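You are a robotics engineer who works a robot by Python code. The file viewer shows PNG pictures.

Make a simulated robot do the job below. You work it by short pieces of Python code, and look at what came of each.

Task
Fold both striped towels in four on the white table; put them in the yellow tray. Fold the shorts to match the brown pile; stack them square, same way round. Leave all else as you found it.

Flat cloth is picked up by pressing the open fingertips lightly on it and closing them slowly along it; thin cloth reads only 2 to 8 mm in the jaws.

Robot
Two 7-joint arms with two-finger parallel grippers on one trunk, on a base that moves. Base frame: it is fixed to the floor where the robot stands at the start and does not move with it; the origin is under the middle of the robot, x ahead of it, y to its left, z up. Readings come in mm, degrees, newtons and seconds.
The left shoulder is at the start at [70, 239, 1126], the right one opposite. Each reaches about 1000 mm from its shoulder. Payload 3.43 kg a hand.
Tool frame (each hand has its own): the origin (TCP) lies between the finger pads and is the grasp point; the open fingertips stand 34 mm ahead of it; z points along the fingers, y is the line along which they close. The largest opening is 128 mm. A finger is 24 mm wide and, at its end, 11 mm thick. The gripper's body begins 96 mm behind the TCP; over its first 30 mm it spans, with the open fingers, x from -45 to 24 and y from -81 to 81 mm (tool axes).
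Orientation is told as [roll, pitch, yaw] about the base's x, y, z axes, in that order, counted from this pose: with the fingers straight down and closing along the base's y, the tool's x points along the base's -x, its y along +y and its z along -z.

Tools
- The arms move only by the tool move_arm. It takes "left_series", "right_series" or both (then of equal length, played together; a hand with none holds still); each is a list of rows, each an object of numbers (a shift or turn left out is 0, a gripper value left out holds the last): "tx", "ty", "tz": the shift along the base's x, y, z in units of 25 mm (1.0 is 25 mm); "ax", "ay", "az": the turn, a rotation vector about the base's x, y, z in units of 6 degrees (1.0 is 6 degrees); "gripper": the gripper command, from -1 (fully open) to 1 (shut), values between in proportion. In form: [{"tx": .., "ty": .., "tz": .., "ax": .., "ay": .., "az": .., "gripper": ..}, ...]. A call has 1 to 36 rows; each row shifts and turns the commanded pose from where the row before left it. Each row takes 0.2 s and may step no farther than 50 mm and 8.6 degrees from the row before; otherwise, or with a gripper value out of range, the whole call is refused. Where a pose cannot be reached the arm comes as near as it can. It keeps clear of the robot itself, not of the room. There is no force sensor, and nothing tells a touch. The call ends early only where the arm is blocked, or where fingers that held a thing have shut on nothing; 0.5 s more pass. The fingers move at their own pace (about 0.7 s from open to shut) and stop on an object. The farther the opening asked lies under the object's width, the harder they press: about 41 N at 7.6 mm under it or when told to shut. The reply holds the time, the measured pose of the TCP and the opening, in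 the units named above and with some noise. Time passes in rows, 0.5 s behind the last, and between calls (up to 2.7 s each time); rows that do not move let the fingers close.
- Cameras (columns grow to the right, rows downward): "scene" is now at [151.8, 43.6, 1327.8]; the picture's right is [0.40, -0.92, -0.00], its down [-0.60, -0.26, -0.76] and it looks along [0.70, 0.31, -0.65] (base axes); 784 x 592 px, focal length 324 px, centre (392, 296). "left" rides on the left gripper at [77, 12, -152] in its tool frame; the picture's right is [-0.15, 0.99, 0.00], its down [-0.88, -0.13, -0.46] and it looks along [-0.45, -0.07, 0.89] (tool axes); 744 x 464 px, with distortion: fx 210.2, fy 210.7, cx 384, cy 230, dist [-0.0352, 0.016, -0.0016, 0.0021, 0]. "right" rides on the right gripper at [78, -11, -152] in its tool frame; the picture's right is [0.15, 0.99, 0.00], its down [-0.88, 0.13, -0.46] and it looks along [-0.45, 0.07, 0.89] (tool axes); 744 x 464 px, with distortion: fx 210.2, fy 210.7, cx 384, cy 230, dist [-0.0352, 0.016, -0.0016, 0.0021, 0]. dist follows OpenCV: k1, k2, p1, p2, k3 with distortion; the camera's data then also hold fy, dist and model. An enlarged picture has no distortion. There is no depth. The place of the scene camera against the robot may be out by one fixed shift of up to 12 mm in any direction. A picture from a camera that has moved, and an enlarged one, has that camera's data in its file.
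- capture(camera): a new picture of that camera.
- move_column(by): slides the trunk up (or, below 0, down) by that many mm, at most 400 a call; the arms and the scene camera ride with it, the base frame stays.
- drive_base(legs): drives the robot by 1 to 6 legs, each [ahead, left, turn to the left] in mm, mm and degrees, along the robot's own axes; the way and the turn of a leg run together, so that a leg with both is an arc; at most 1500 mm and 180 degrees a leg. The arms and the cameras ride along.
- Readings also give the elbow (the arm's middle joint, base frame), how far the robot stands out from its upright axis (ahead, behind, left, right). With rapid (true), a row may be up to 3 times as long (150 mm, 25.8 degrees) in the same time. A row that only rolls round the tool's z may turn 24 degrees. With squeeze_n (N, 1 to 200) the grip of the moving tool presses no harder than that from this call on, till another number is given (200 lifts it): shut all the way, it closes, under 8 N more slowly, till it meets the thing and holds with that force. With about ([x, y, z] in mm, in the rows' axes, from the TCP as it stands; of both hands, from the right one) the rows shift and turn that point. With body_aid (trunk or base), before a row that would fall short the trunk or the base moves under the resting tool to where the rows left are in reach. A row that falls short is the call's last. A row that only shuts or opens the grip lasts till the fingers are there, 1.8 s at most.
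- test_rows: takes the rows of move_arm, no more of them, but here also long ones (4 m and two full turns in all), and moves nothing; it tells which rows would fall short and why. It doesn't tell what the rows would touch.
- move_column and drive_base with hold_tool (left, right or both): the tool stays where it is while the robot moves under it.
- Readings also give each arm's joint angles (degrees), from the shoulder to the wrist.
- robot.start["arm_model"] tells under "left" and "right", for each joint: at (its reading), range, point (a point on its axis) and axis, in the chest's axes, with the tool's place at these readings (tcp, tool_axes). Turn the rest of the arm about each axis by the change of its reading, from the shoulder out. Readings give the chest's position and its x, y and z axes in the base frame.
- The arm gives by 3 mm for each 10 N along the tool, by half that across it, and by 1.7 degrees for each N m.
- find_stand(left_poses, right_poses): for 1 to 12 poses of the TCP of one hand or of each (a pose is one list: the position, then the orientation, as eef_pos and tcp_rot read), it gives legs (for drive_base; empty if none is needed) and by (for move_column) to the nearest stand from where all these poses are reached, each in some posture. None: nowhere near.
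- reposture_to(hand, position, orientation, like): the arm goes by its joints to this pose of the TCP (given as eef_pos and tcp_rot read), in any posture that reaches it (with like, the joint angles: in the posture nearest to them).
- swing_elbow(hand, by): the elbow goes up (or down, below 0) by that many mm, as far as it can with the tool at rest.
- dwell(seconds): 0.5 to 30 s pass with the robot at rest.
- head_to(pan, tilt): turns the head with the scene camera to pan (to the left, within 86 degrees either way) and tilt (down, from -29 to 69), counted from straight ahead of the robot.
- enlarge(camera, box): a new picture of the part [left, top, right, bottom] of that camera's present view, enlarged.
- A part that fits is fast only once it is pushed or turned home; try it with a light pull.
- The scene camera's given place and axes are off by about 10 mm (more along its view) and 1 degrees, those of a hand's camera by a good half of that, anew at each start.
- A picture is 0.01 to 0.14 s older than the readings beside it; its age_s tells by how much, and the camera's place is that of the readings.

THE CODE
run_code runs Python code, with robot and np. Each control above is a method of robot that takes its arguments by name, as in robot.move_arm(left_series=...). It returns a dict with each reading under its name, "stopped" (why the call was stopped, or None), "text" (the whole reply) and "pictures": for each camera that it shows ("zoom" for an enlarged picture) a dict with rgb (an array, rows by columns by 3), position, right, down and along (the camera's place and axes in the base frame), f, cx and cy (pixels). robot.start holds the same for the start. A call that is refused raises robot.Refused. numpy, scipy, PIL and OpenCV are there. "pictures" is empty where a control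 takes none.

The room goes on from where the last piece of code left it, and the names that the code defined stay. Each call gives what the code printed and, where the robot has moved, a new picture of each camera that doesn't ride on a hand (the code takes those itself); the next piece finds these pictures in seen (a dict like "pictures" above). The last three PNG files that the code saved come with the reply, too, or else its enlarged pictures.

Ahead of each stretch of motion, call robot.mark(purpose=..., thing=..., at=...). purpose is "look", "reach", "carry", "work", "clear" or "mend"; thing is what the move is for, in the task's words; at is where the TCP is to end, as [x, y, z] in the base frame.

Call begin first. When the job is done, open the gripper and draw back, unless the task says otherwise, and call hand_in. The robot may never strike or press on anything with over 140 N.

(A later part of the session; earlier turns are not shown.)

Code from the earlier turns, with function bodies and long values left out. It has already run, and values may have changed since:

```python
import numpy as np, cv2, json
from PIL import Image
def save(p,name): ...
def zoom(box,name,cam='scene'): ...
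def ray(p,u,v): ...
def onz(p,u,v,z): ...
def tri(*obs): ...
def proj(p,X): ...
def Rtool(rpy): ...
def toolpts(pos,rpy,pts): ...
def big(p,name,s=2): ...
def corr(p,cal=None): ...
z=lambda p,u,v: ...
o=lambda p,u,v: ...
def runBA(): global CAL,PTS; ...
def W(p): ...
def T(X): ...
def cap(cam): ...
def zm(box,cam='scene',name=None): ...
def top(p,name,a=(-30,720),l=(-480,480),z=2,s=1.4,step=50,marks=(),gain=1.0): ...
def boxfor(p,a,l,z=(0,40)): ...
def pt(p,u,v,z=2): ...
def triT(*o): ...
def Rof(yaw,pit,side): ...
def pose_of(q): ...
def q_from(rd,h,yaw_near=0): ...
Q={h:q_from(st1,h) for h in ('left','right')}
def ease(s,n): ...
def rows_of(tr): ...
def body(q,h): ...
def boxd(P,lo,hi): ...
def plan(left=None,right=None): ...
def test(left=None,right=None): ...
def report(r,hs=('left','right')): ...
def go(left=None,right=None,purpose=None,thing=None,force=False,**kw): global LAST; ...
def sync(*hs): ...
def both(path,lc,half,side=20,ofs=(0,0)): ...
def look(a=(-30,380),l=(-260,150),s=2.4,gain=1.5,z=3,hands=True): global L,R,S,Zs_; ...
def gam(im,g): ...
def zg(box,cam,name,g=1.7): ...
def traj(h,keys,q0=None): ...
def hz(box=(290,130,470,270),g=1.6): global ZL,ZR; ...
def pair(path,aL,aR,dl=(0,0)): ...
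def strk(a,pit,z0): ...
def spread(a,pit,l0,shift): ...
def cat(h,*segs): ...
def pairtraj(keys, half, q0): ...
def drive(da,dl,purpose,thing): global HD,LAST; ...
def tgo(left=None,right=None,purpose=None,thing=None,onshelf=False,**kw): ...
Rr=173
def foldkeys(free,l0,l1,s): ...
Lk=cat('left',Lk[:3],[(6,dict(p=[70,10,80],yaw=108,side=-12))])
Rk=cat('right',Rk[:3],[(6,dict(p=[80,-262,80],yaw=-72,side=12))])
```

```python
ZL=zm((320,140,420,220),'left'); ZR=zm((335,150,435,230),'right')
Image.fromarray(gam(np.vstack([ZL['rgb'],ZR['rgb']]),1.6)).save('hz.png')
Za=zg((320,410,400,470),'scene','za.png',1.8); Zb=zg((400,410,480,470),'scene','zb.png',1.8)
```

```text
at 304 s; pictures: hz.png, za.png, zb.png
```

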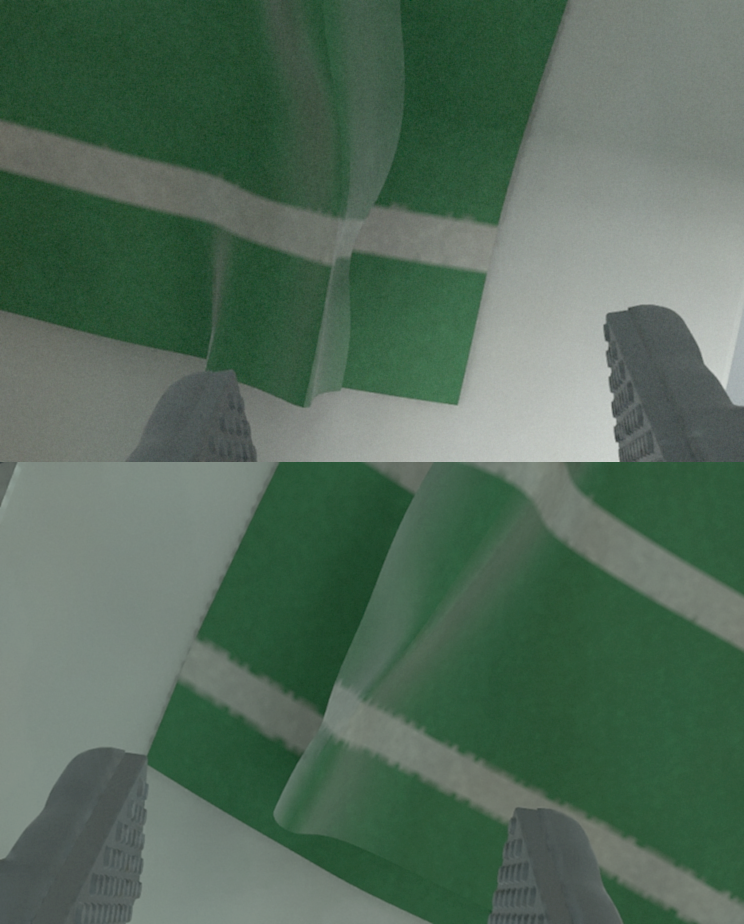

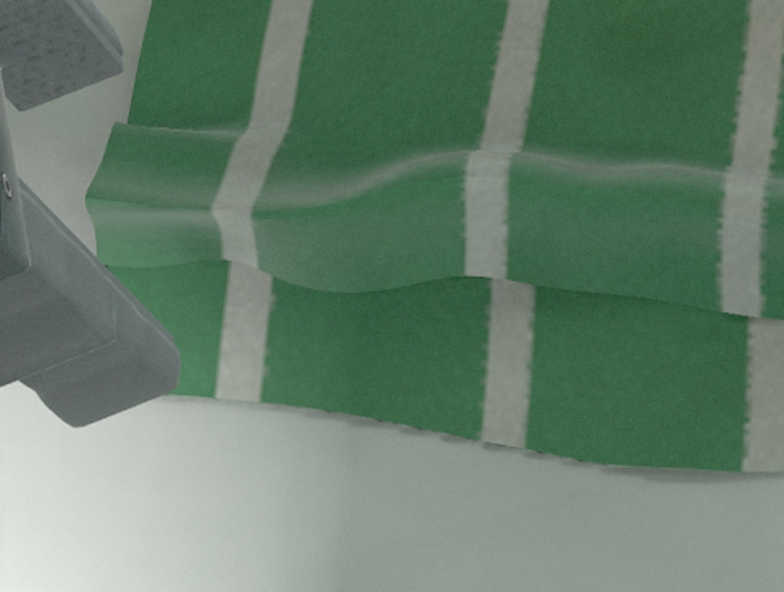

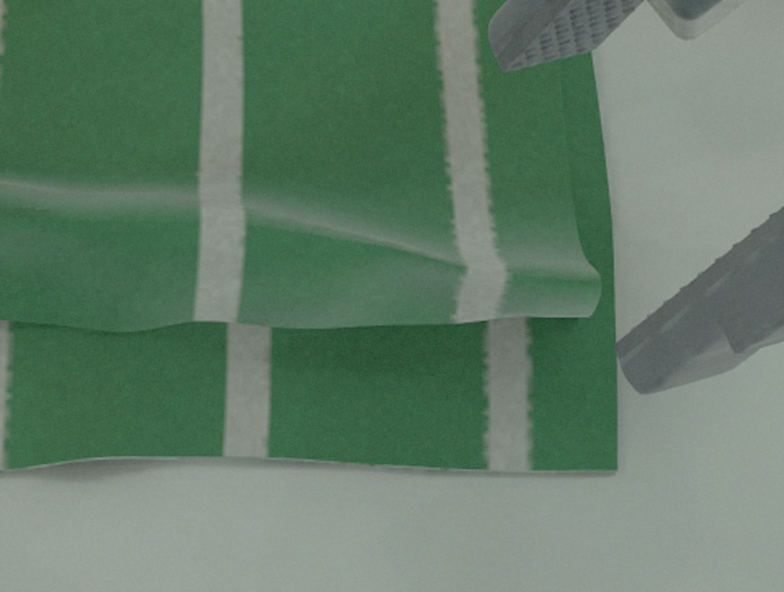

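```python
print('L crest',triT((ZL,307,406),(Za,86,200)))
print('L back crease',triT((ZL,208,365),(Za,116,124)))
print('L stripe edge',triT((ZL,372,207),(Za,260,268)),triT((ZL,351,254),(Za,230,261)))
print('L stripe crest',triT((ZL,332,263),(Za,213,208)))
print('L low corner',pt(ZL,459,404,1))
print('R stripe crest',triT((ZR,338,684-462),(Zb,460,285)),triT((ZR,326,727-462),(Zb,503,290)))
print('R end crest',triT((ZR,283,830-462),(Zb,599,275)))
print('R edge pts',[pt(Zb,u,v,3) for u,v in [(595,317),(500,318),(456,322),(350,327),(220,321),(120,331),(0,321)]])
print('R low corner',pt(Zb,617,470,1), pt(ZR,148,766-462,1))
print('L edge pts',[pt(Za,u,v,3) for u,v in [(100,266),(230,261),(350,292),(485,277),(740,315)]])
```

```text
L crest (array([92.3, 22.6, 27.4]), [0.5, 0.5])
L back crease (array([114.8,  20. ,  13.1]), [0.1, 0.1])
L stripe edge (array([ 85.3, -16.6,   6. ]), [0.5, 0.5]) (array([89. , -7.3, -2. ]), [0.8, 0.8])
L stripe crest (array([91.2, -6.1, 26.1]), [0.5, 0.5])
L low corner [60.3 22.2  1. ]
R stripe crest (array([  76.1, -238.7,   30.7]), [0.7, 0.7]) (array([  77.7, -248.6,   24.4]), [0.3, 0.3])
R end crest (array([  77.7, -269. ,   34.7]), [0.3, 0.3])
R edge pts [array([  78.9, -273.6,    3. ]), array([  78.4, -251.6,    3. ]), array([  77.4, -241.4,    3. ]), array([  75.9, -216.9,    3. ]), array([  76.8, -187.1,    3. ]), array([  74.3, -164.1,    3. ]), array([  76.1, -136.6,    3. ])]
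R low corner [  46.8 -274.6    1. ] [  48.3 -274.6    1. ]
L edge pts [array([86., 21.,  3.]), array([87.5, -8.7,  3. ]), array([ 81. , -36.9,   3. ]), array([ 84.8, -67.7,   3. ]), array([  77.3, -126.5,    3. ])]
at 304 s; pictures: none, as the robot has not moved
```

```python
def fk(xn,xf,l,zn,zf,**k):
    w=xf-xn
    return dict(p=[(xn+xf)/2,l,(zn+zf)/2],w=w,pit=-np.degrees(np.arcsin((zn-zf)/(w+11))),**k)
Lk=[(5,fk(76,134,-3,42,42,yaw=90,side=0)),(7,fk(78,134,-3,22,22)),(11,fk(99,134,-3,15,14))]
Rk=[(5,fk(64,122,-252,44,44,yaw=-90,side=0)),(7,fk(66,122,-252,23,23)),(11,fk(90,122,-252,16,15))]
r=tgo(Lk,Rk,'mend','green striped towel')
look(a=(10,200),l=(-310,50),s=2.6,hands=False); hz((290,130,470,250),1.6)
```

```text
left rows 11 max step 14 mm 6.4 deg; shelf gap 200; lowest 13.9
right rows 11 max step 12 mm 6.4 deg; shelf gap 209; lowest 14.9
hand gap 27
t 306.4
left cmd [116.5  -3.   14.5  90.   -1.2   0.   35. ] 
   err [-0.8 -0.4  0.1 -0.1 -0.1  0.1] w 34.6 j [63.2, 28.5, -103.7, 113.4, -121.9, 76.9, 1.2] elbow [ 99. 321. 380.]
right cmd [ 106.  -252.    15.5  -90.    -1.3    0.    32. ] 
   err [-0.9 -0.2 -0.2 -0.1  0.  -0.1] w 31.8 j [45.9, 38.3, -82.2, 118.2, -128.6, 88.4, -11.6] elbow [  14. -575.  320.]
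at 306 s; pictures: scene, z0.png, z1.png, hz.png
```

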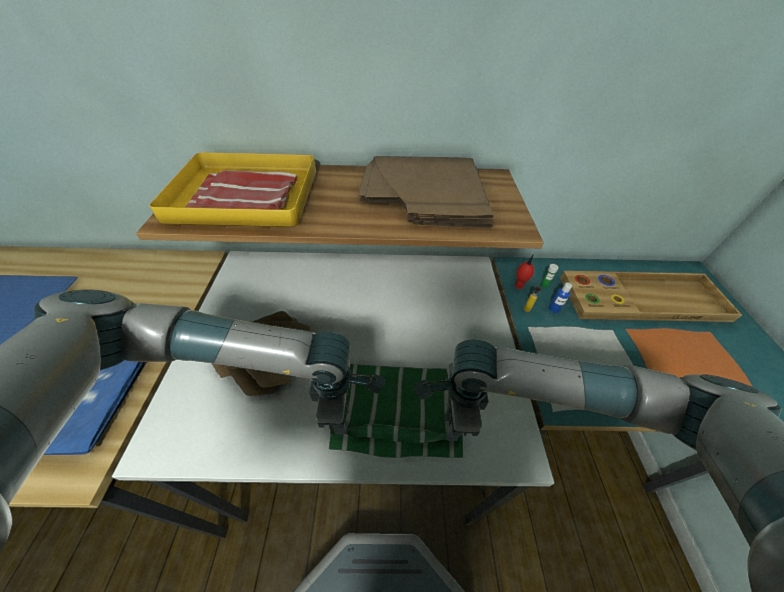

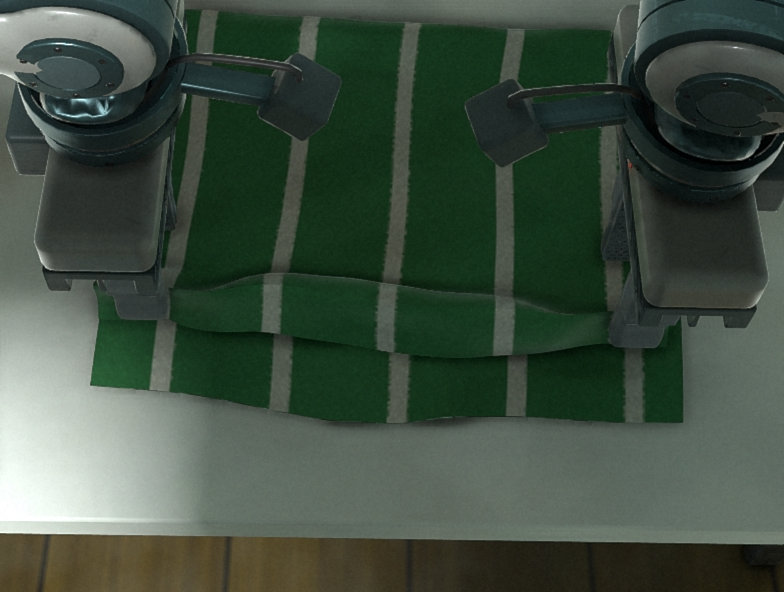

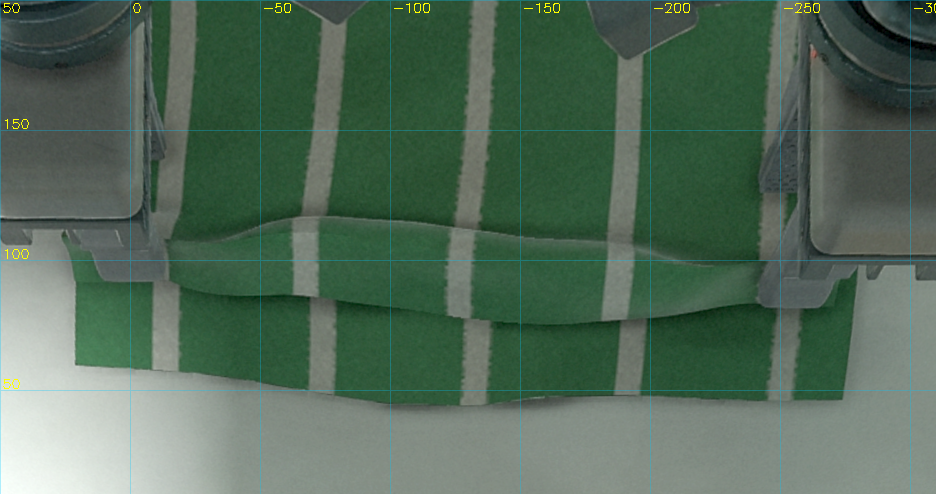

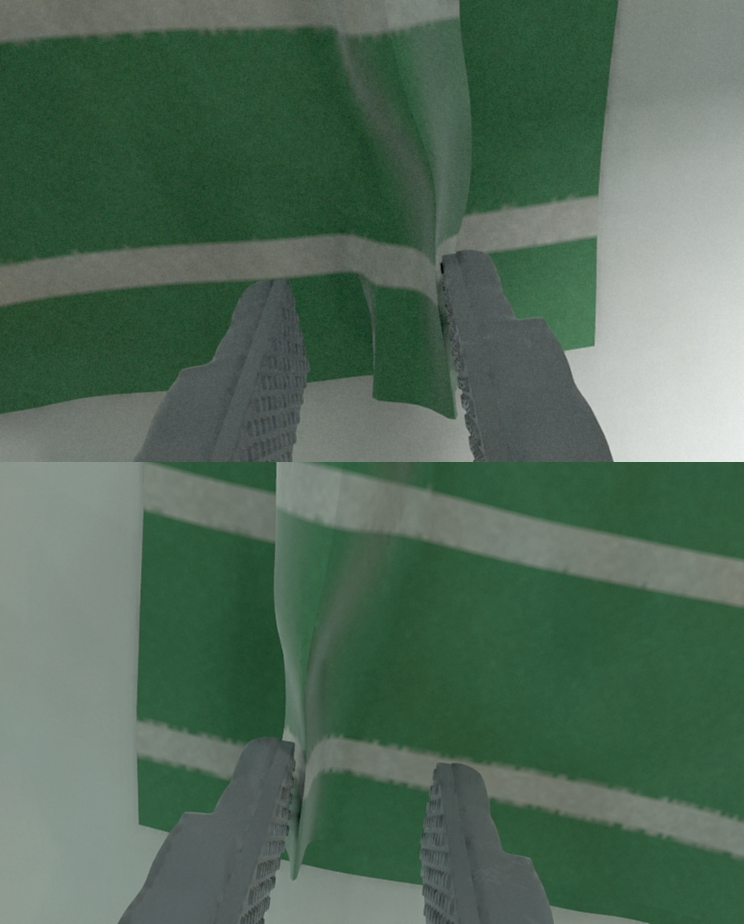

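```python
Lk=[(2,fk(103,135,-3,8,7)),(5,fk(104,136,-3,0.8,-0.6))]
Rk=[(2,fk(94,126,-252,9,8)),(5,fk(95,127,-252,0.8,-0.6))]
r=tgo(Lk,Rk,'mend','green striped towel')
look(a=(10,200),l=(-310,50),s=2.6,hands=False); hz((290,130,470,250),1.6)
```

```text
left rows 5 max step 4 mm 0.2 deg; shelf gap 198; lowest -0.8
right rows 5 max step 4 mm 0.3 deg; shelf gap 207; lowest -0.8
hand gap 27
t 307.8
left cmd [ 1.2e+02 -3.0e+00  1.0e-01  9.0e+01 -1.9e+00  0.0e+00  3.2e+01] 
   err [-0.6 -0.4  2.7 -0.1  0.1  0.1] w 31.5 j [62.4, 28.0, -103.8, 110.8, -121.7, 75.7, -0.5] elbow [ 98. 318. 376.]
right cmd [ 1.11e+02 -2.52e+02  1.00e-01 -9.00e+01 -1.90e+00  0.00e+00  3.20e+01] 
   err [-0.6 -0.3  2.6 -0.1  0.2 -0.2] w 31.8 j [45.4, 37.7, -82.4, 115.4, -128.7, 87.0, -13.2] elbow [  14. -571.  316.]
at 308 s; pictures: scene, z0.png, z1.png, hz.png
```

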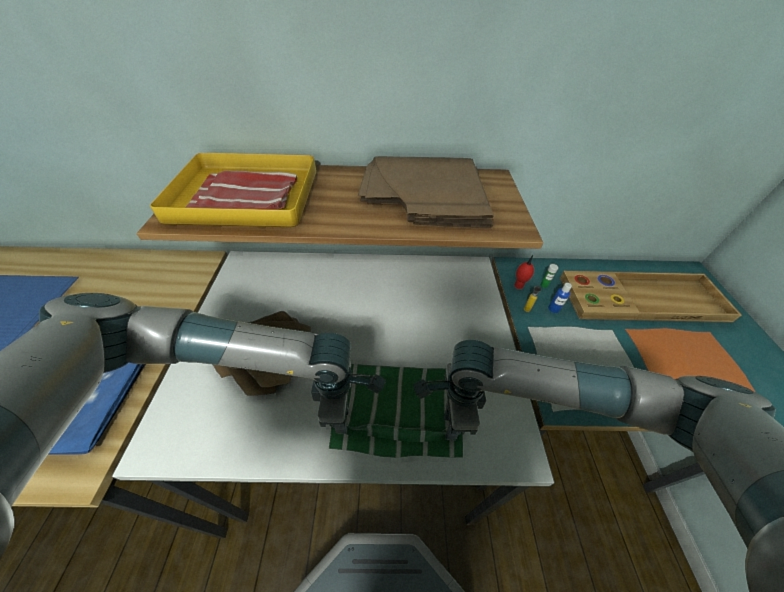

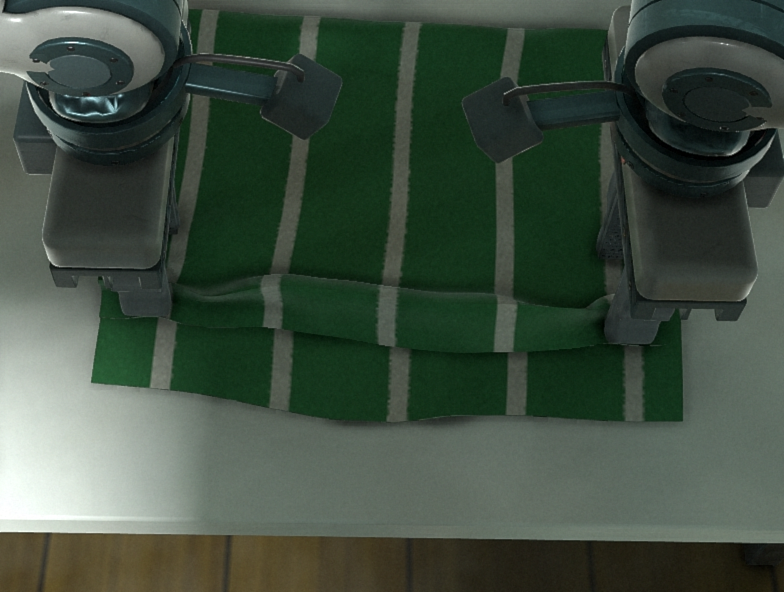

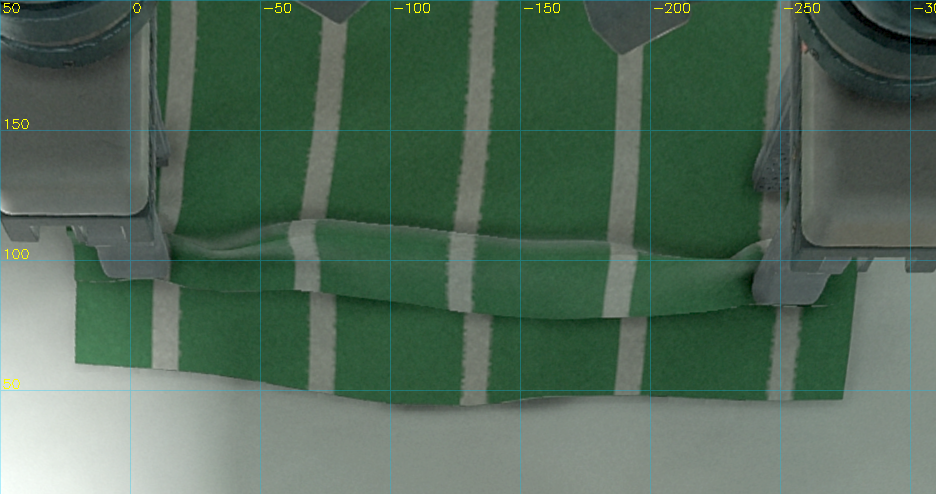

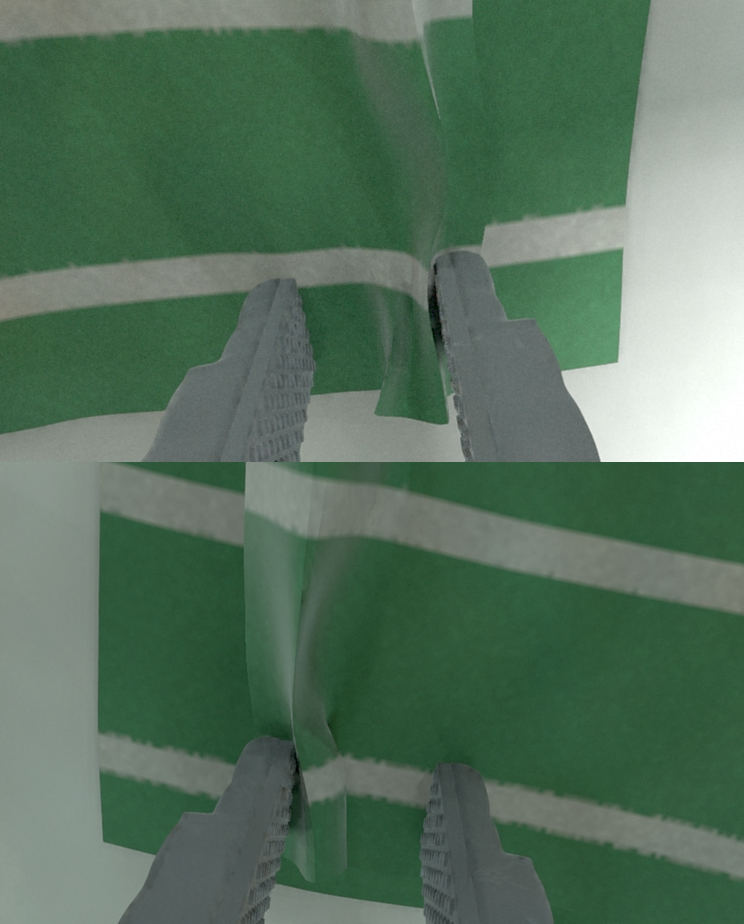

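```python
def stroke(h,xn0,xn1,xf,l,zn0,zn1,zf,n):
    return [(i,fk(xn0+(xn1-xn0)*i/n,xf,l,zn0+(zn1-zn0)*i/n,zf)) for i in range(1,n+1)]
Lk=stroke('left',104,67,136,-3,0.8,0.8,-0.6,9); Rk=stroke('right',95,56,127,-252,0.8,0.8,-0.6,9)
r=tgo(Lk,Rk,'mend','green striped towel')
look(a=(10,200),l=(-310,50),s=2.6,hands=False); hz((270,130,490,270),1.6)
```

```text
left rows 9 max step 2 mm 0.2 deg; shelf gap 198; lowest -0.8
right rows 9 max step 2 mm 0.2 deg; shelf gap 207; lowest -0.8
hand gap 27
t 309.9
left cmd [ 1.015e+02 -3.000e+00  1.000e-01  9.000e+01 -1.000e+00  0.000e+00
  6.900e+01] 
   err [ 1.5 -0.5  2.5 -0.2  0.3  0.1] w 68.9 j [61.4, 28.4, -104.4, 114.1, -124.8, 76.8, 2.7] elbow [ 93. 321. 370.]
right cmd [ 9.15e+01 -2.52e+02  1.00e-01 -9.00e+01 -1.00e+00  0.00e+00  7.10e+01] 
   err [ 2.   0.5  2.3 -0.2  0.6 -0.2] w 71.4 j [44.1, 38.3, -83.2, 118.7, -131.8, 87.7, -10.5] elbow [   6. -575.  310.]
at 310 s; pictures: scene, z0.png, z1.png, hz.png
```

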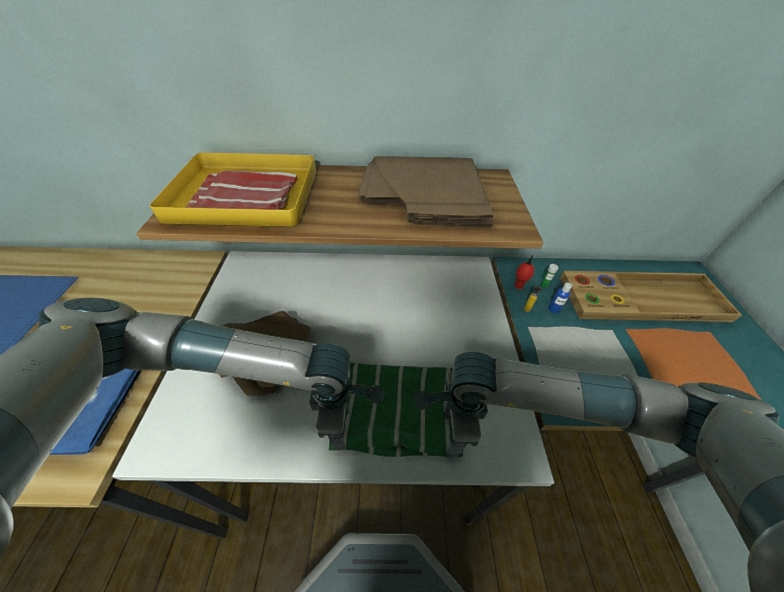

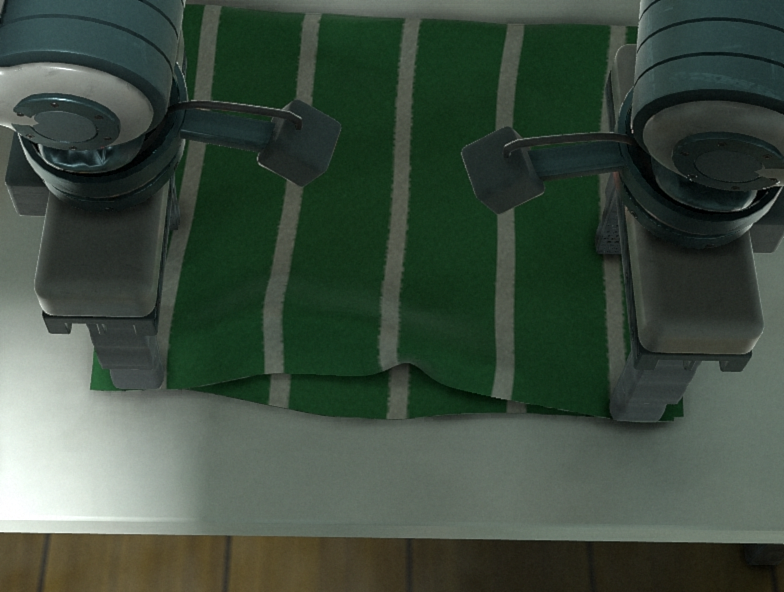

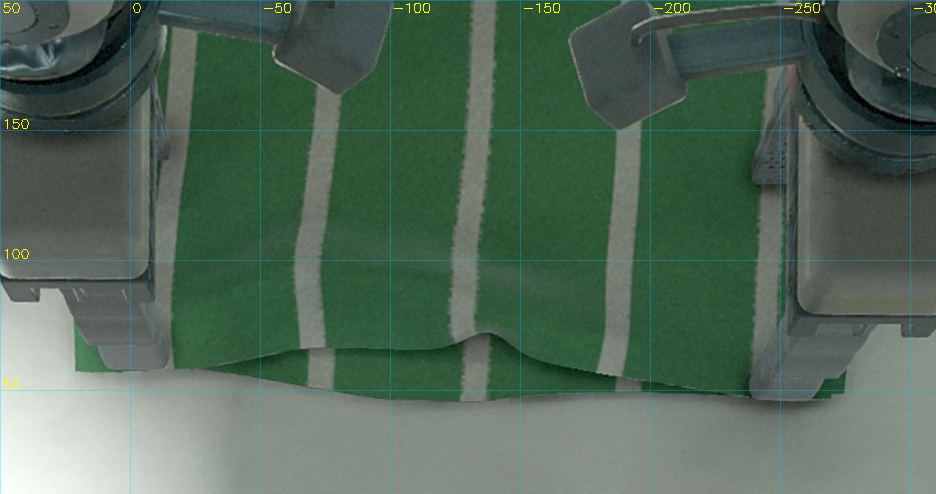

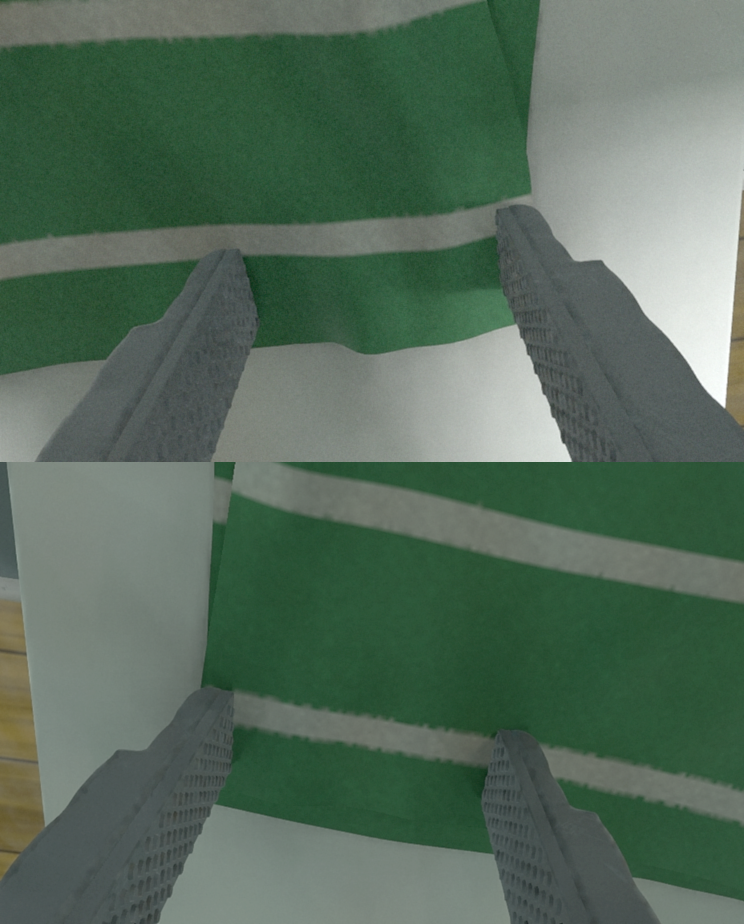

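```python
Lk=cat('left',[(2,dict(d=[0,0,12]))],[(5,dict(p=[98,-35,52])),(14,dict(p=[86,-128,36],yaw=177.5,pit=0,side=0,w=46))])
Rk=cat('right',[(2,dict(d=[0,0,12]))],[(5,dict(p=[130,-290,60])),(14,dict(p=[225,-325,70],yaw=-2.5,pit=0,side=4,w=46))])
# blend the lift into the travel
Lk=traj('left',[(2,dict(d=[0,0,13],yaw=90.5,pit=-1)),(7,dict(p=[97,-40,52])),(16,dict(p=[86,-128,36],yaw=177.5,pit=0,side=0,w=46))])
Rk=traj('right',[(2,dict(d=[0,0,13],yaw=-89.5,pit=-1)),(7,dict(p=[130,-292,60])),(16,dict(p=[225,-325,70],yaw=-2.5,pit=0,side=4,w=46))])
for t in (Lk,Rk):
    y0,y1=t[0,3],t[-1,3]; s=np.clip((np.arange(17)-2)/14,0,1); t[:,3]=y0+(y1-y0)*ease(s,14)
r=tgo(Lk,Rk,'reach','green striped towel',main='left')
look(a=(10,310),l=(-320,50),s=2.5); 
ZL=zm((240,60,520,290),'left'); top(ZL,'zt.png',a=(30,200),l=(-220,-40),s=5,step=10,gain=1.4,marks=[Q['left']])
```

```text
Traceback (most recent call last):
  File "code108", line 7, in <module>
    y0,y1=t[0,3],t[-1,3]; s=np.clip((np.arange(17)-2)/14,0,1); t[:,3]=y0+(y1-y0)*ease(s,14)
                                                               ~^^^^^
ValueError: could not broadcast input array from shape (15,) into shape (17,)
at 310 s; pictures: none, as the robot has not moved
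```

```python
for t,y0,y1 in ((Lk,90,177.5),(Rk,-90,-2.5)):
    t[:,3]=y0+(y1-y0)*np.r_[0,0,ease(np.arange(15)/14,14)]
r=tgo(Lk,Rk,'reach','green striped towel',main='left')
look(a=(10,310),l=(-320,50),s=2.5); 
ZL=zm((240,60,520,290),'left'); top(ZL,'zt.png',a=(30,200),l=(-220,-40),s=5,step=10,gain=1.4,marks=[Q['left']])
```

```text
left rows 16 max step 13 mm 7.1 deg; shelf gap 187; lowest -0.7
right rows 16 max step 18 mm 7.1 deg; shelf gap 103; lowest -0.7
hand gap 27
t 313.7
left cmd [  86.  -128.    36.   177.5   -0.     0.    46. ] 
   err [-0.7 -0.1 -0.2  0.3 -0.1  0.1] w 45.8 j [48.5, 13.2, -86.2, 110.3, -130.3, 97.4, 90.6] elbow [ 73. 210. 286.]
right cmd [ 225.  -325.    70.    -2.5   -0.     4.    46. ] 
   err [-0.7 -0.6  0.1 -0.1 -0.   0.1] w 46.2 j [63.4, 46.1, -88.6, 106.4, -111.2, 74.8, -115.3] elbow [  43. -620.  422.]
at 314 s; pictures: scene, z1.png, h.png, zt.png
```

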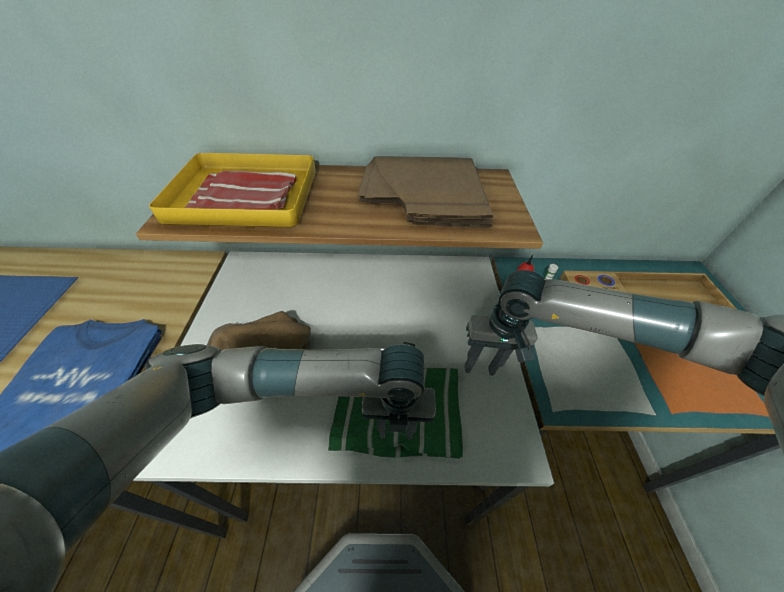

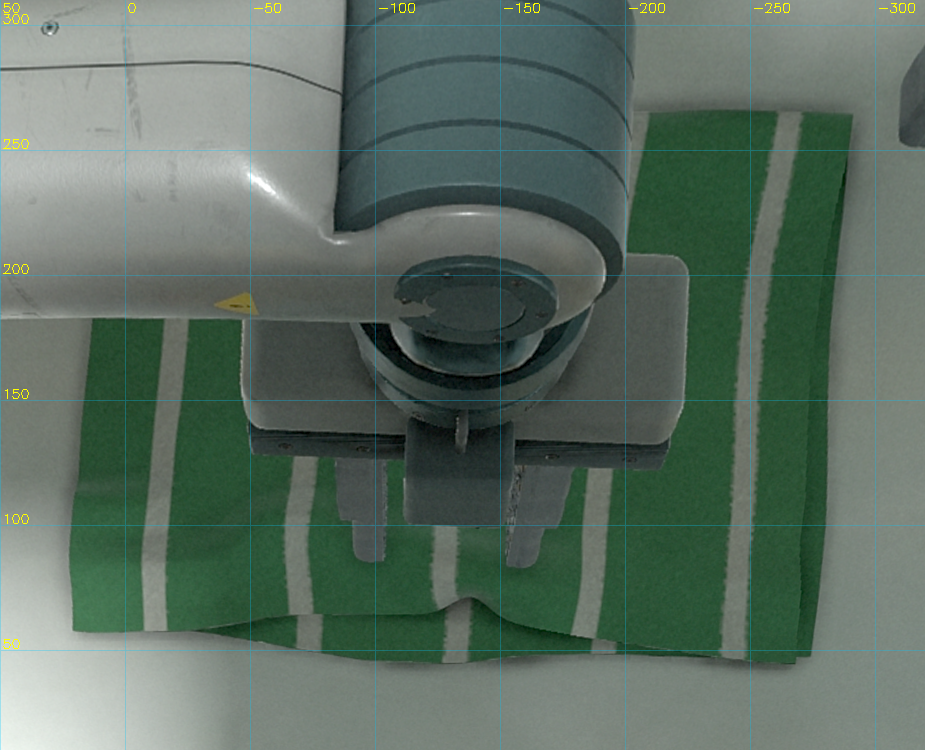

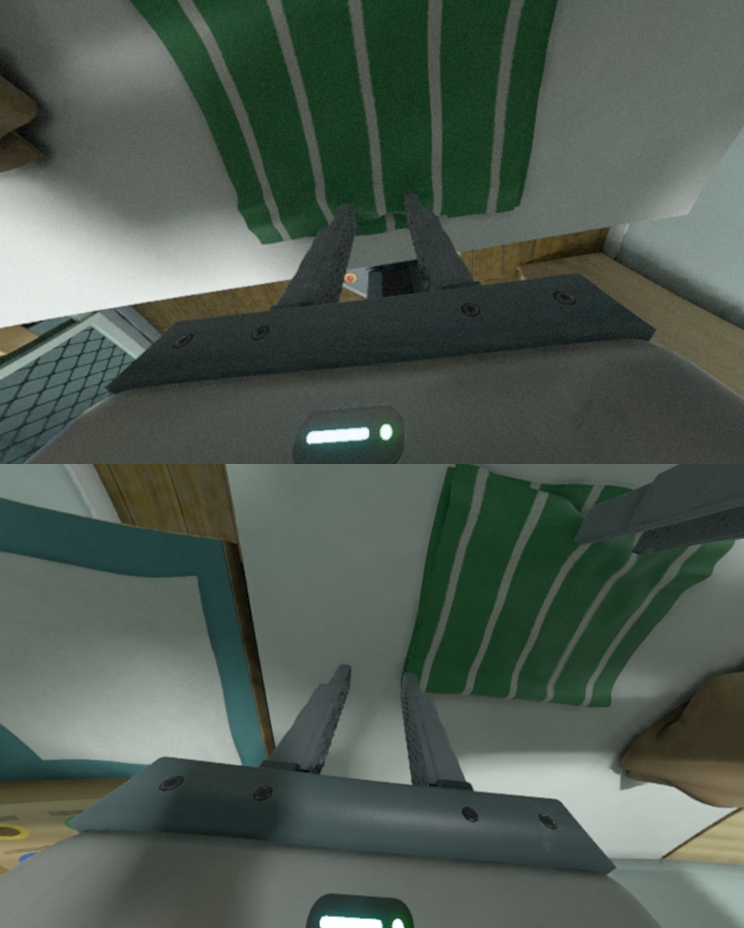

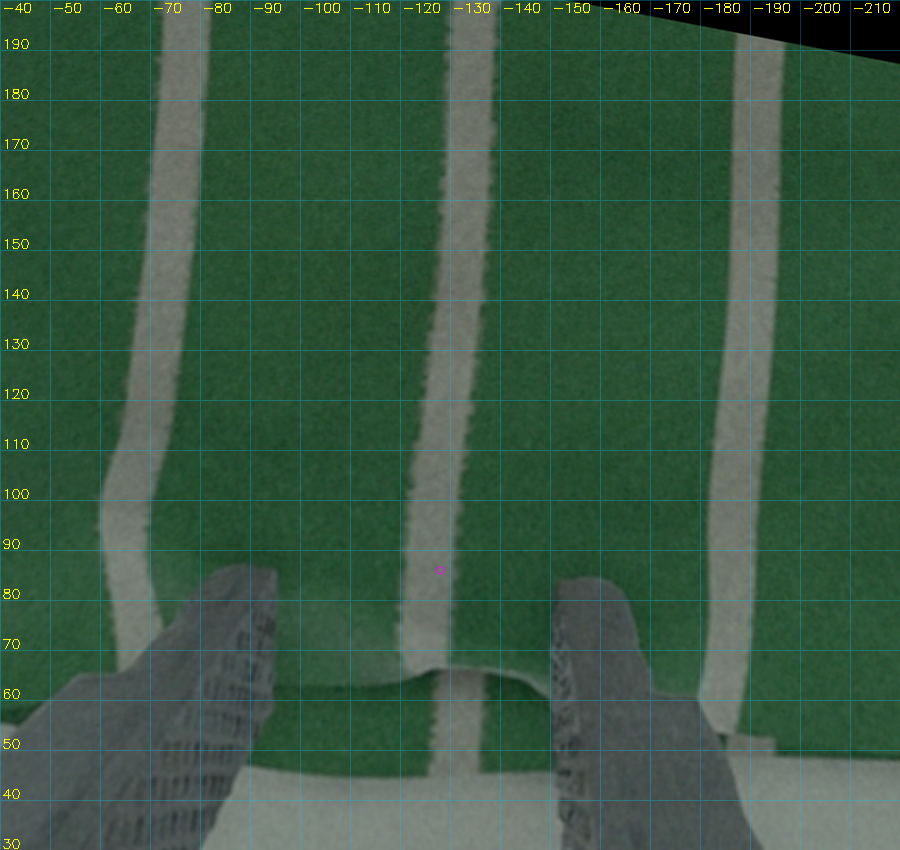

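```python
np.set_printoptions(suppress=True)
Lk=cat('left',[(3,dict(p=[91,-125.7,15])),(5,dict(p=[83,-125.5,4])),(7,dict(p=[82,-125.5,-0.8]))],[(1,{}),(9,{'w':14}),(10,{'w':0}),(12,{})])
r=tgo(Lk,None,'work','green striped towel')
Lk=[(3,dict(d=[0,0,7],pit=2)),(9,dict(p=[82,-125.5,14],pit=21))]
Rk=[(3,dict(p=[232,-305,68])),(12,dict(p=[240,-138,36],yaw=-2.5,side=0))]
r=tgo(Lk,Rk,'reach','green striped towel')
look(a=(10,310),l=(-320,50),s=2.5); hz((250,110,510,290),1.5)
top(ZR,'zt.png',a=(150,300),l=(-230,-50),s=5,step=10,gain=1.4,marks=[Q['right']])
```

```text
left rows 19 max step 8 mm 0.0 deg; shelf gap 190; lowest -0.8
hand gap 79
t 322.8
left cmd [  82.  -125.5   -0.8  177.5   -0.     0.     0. ] 
   err [ 0.3 -1.8  3.1  0.2 -0.2 -0.1] w 4.2 j [47.0, 13.5, -88.5, 107.0, -132.6, 93.2, 89.1] elbow [ 64. 213. 276.]
left rows 12 max step 3 mm 4.6 deg; shelf gap 206; lowest -0.8
right rows 12 max step 27 mm 0.4 deg; shelf gap 88; lowest 36.0
hand gap 8
t 325.9
left cmd [  82.  -125.5   14.   177.5   21.     0.     0. ] 
   err [-0.5 -1.1  0.1  0.2  0.   0. ] w 2.1 j [50.5, 11.3, -104.3, 117.1, -154.1, 97.8, 107.0] elbow [ 78. 197. 288.]
right cmd [ 240.  -138.    36.    -2.5   -0.     0.    46. ] 
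   err [-0.5 -0.8  0.2 -0.1 -0.2  0.1] w 46.2 j [63.5, 20.0, -92.2, 92.5, -115.7, 80.3, -102.0] elbow [ 125. -450.  380.]
at 326 s; pictures: scene, h.png, hz.png, zt.png
```

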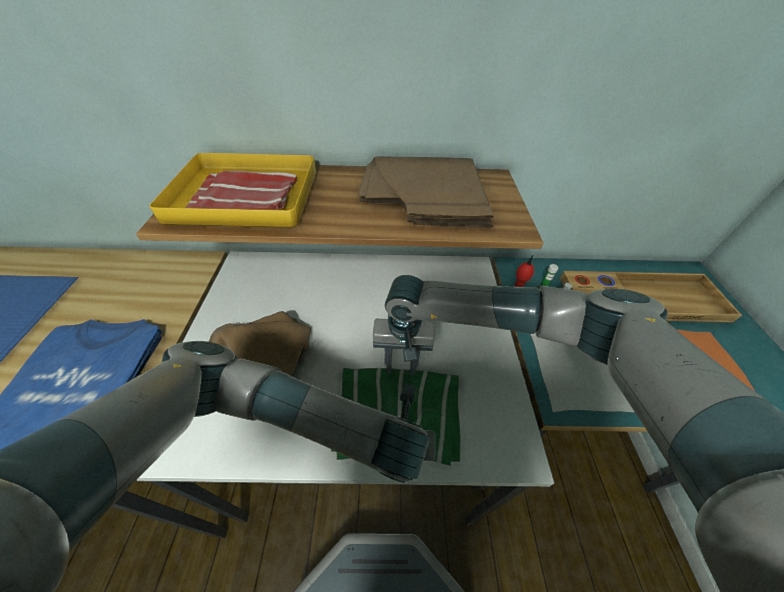

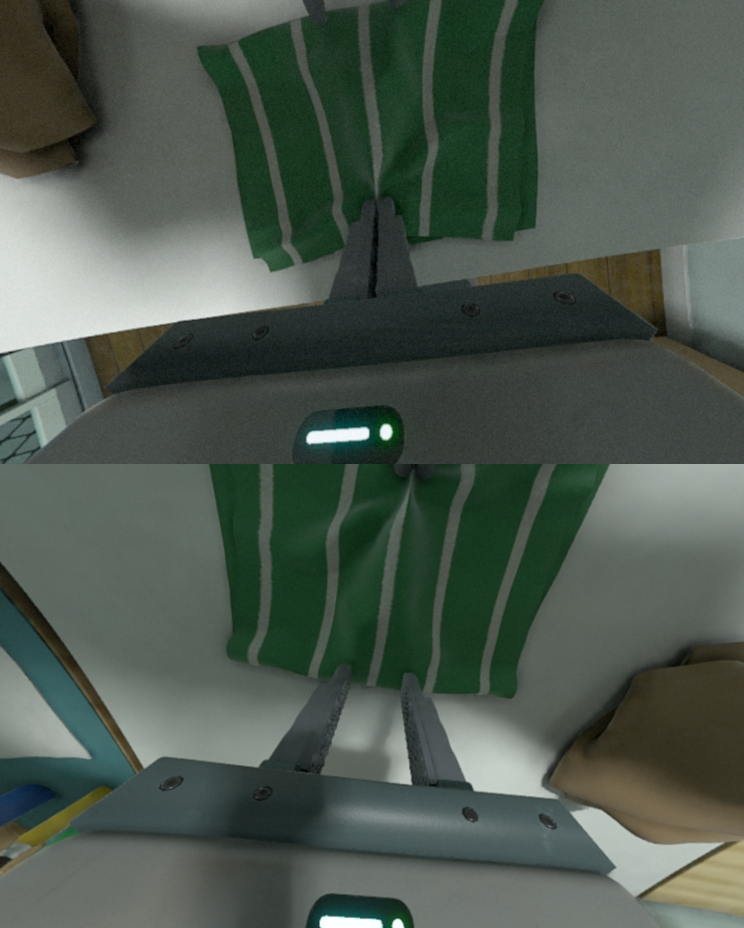

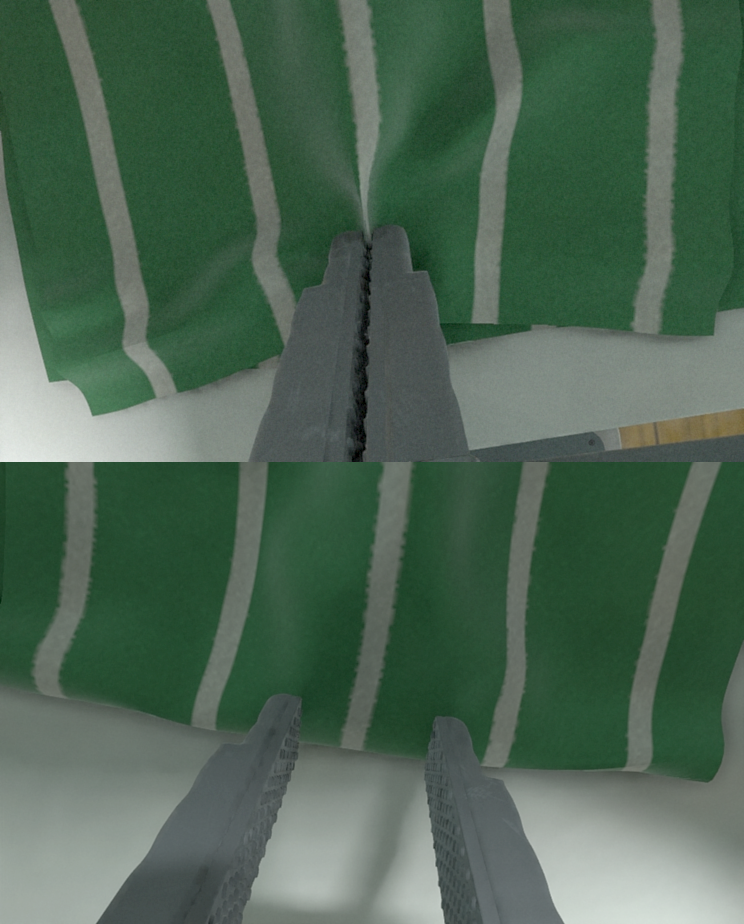

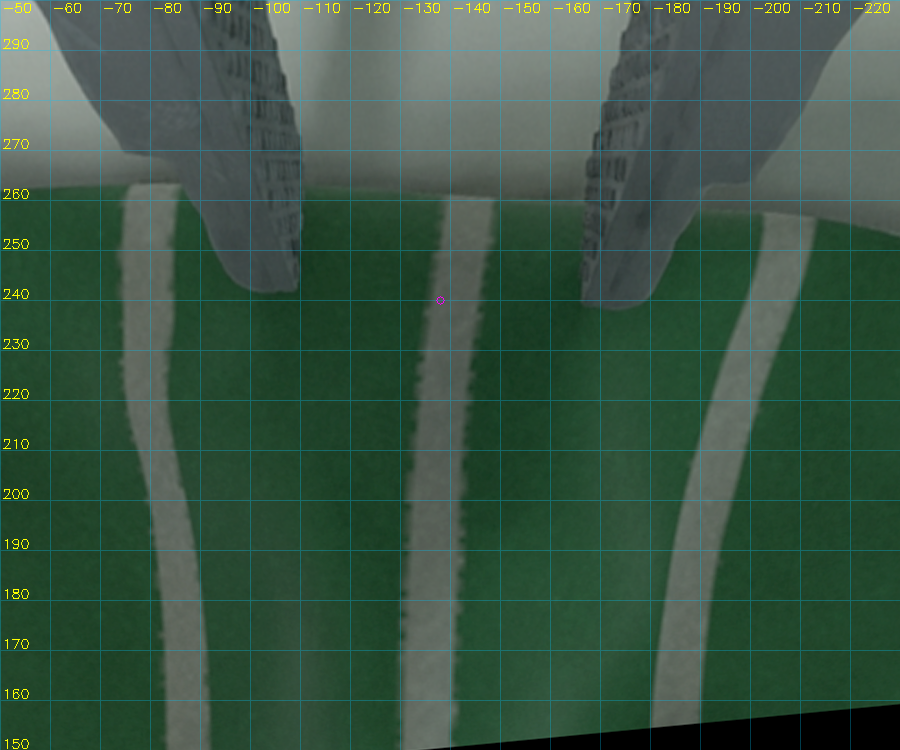

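```python
Rk=cat('right',[(3,dict(p=[237,-137,9],w=50)),(5,dict(p=[236,-137,-0.8]))],[(1,{}),(10,{'w':14}),(11,{'w':0}),(13,{})])
r=tgo(None,Rk,'work','green striped towel')
Rk=[(2,dict(d=[0,0,6],pit=-1)),(7,dict(p=[236,-137,12],pit=-17))]
Lk=cat('left',[(2,dict(pit=21)),(9,dict(p=[80,-125.5,6],pit=0)),(11,dict(z=0.8))],[(1,dict(w=14)),(7,dict(w=52)),(8,{})])
tr,ser,ok=plan(Lk,Rk)
```

```text
right rows 18 max step 11 mm 0.0 deg; shelf gap 88; lowest -0.8
hand gap 7
t 330.5
right cmd [ 236.  -137.    -0.8   -2.5   -0.     0.     0. ] 
   err [-0.3  1.1  2.7  0.3  0.1  0.4] w 2.1 j [61.0, 19.0, -93.6, 89.5, -118.1, 77.0, -103.1] elbow [ 118. -444.  362.]
left rows 19 max step 3 mm 5.1 deg; shelf gap 205; lowest 0.8
right rows 19 max step 3 mm 4.8 deg; shelf gap 3; lowest -0.8
hand gap 7
at 331 s; pictures: scene
```

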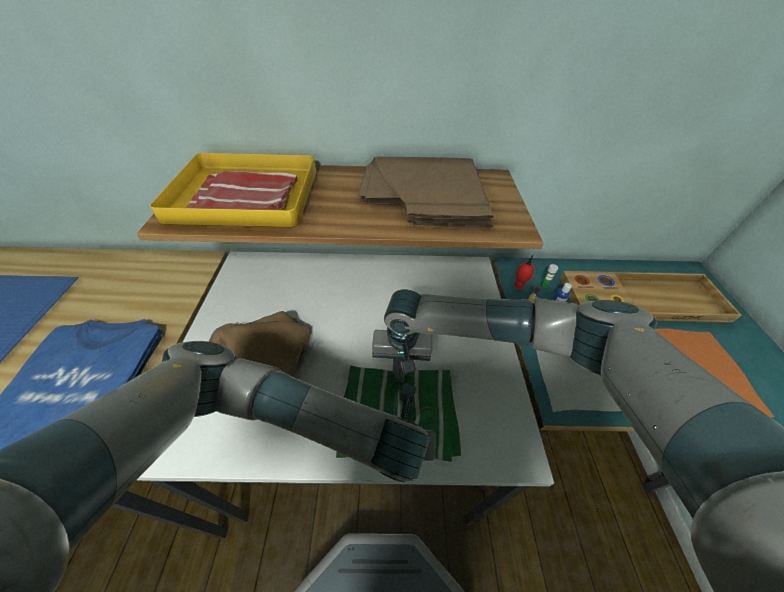

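```python
look(a=(10,310),l=(-320,50),s=2.5); hz((230,110,540,290),1.5)
```

```text
at 331 s; pictures: z1.png, h.png, hz.png
```

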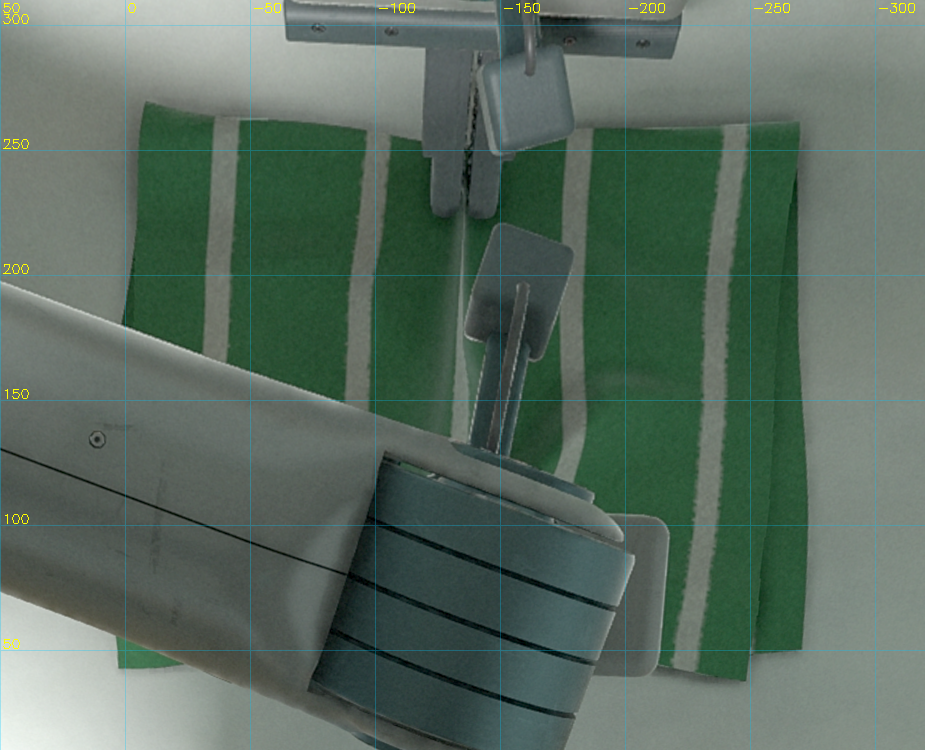

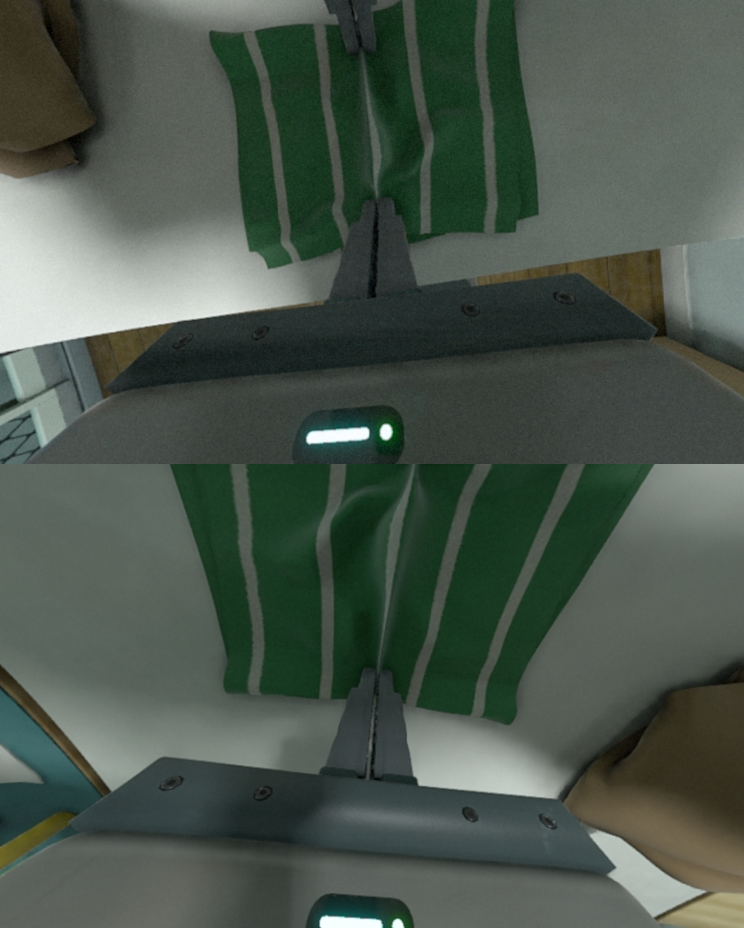

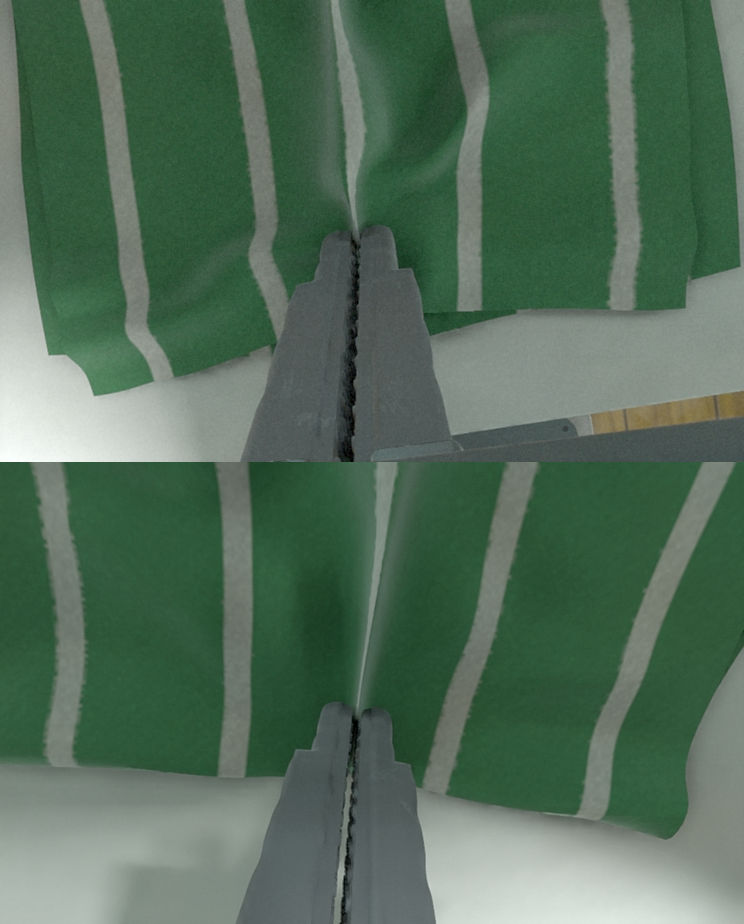

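```python
Rk=[(2,dict(d=[0,0,5],pit=-1)),(6,dict(p=[236,-137,9],pit=-14))]
Lk=cat('left',[(2,dict(pit=21)),(7,dict(p=[82,-126,7],pit=10)),(9,dict(z=2.0))],[(1,dict(w=14)),(7,dict(w=47)),(8,{})],[(3,dict(p=[76,-126,14],pit=8))])
r=tgo(Lk,Rk,'mend','green striped towel',main='left')
look(a=(10,310),l=(-320,50),s=2.5); hz((230,110,540,290),1.5)
top(ZL,'zt.png',a=(20,150),l=(-290,40),s=3.2,step=10,gain=1.4,marks=[Q['left']])
```

```text
left rows 20 max step 4 mm 3.6 deg; shelf gap 236; lowest -0.3
right rows 20 max step 3 mm 4.7 deg; shelf gap 18; lowest -0.8
hand gap 7
t 335.2
left cmd [  76.  -126.    14.   177.5    8.     0.    47. ] 
   err [-0.3 -0.4 -0.6  0.2 -0.1  0.1] w 46.9 j [54.8, 12.3, -101.3, 113.4, -136.8, 90.3, 103.0] elbow [ 98. 204. 314.]
right cmd [ 236.  -137.     9.    -2.5  -14.     0.     0. ] 
   err [-0.7  0.4  0.2  0.   0.1  0. ] w 2.1 j [62.0, 15.2, -90.5, 76.0, -102.4, 82.6, -115.7] elbow [ 127. -415.  366.]
at 335 s; pictures: scene, h.png, hz.png, zt.png
```

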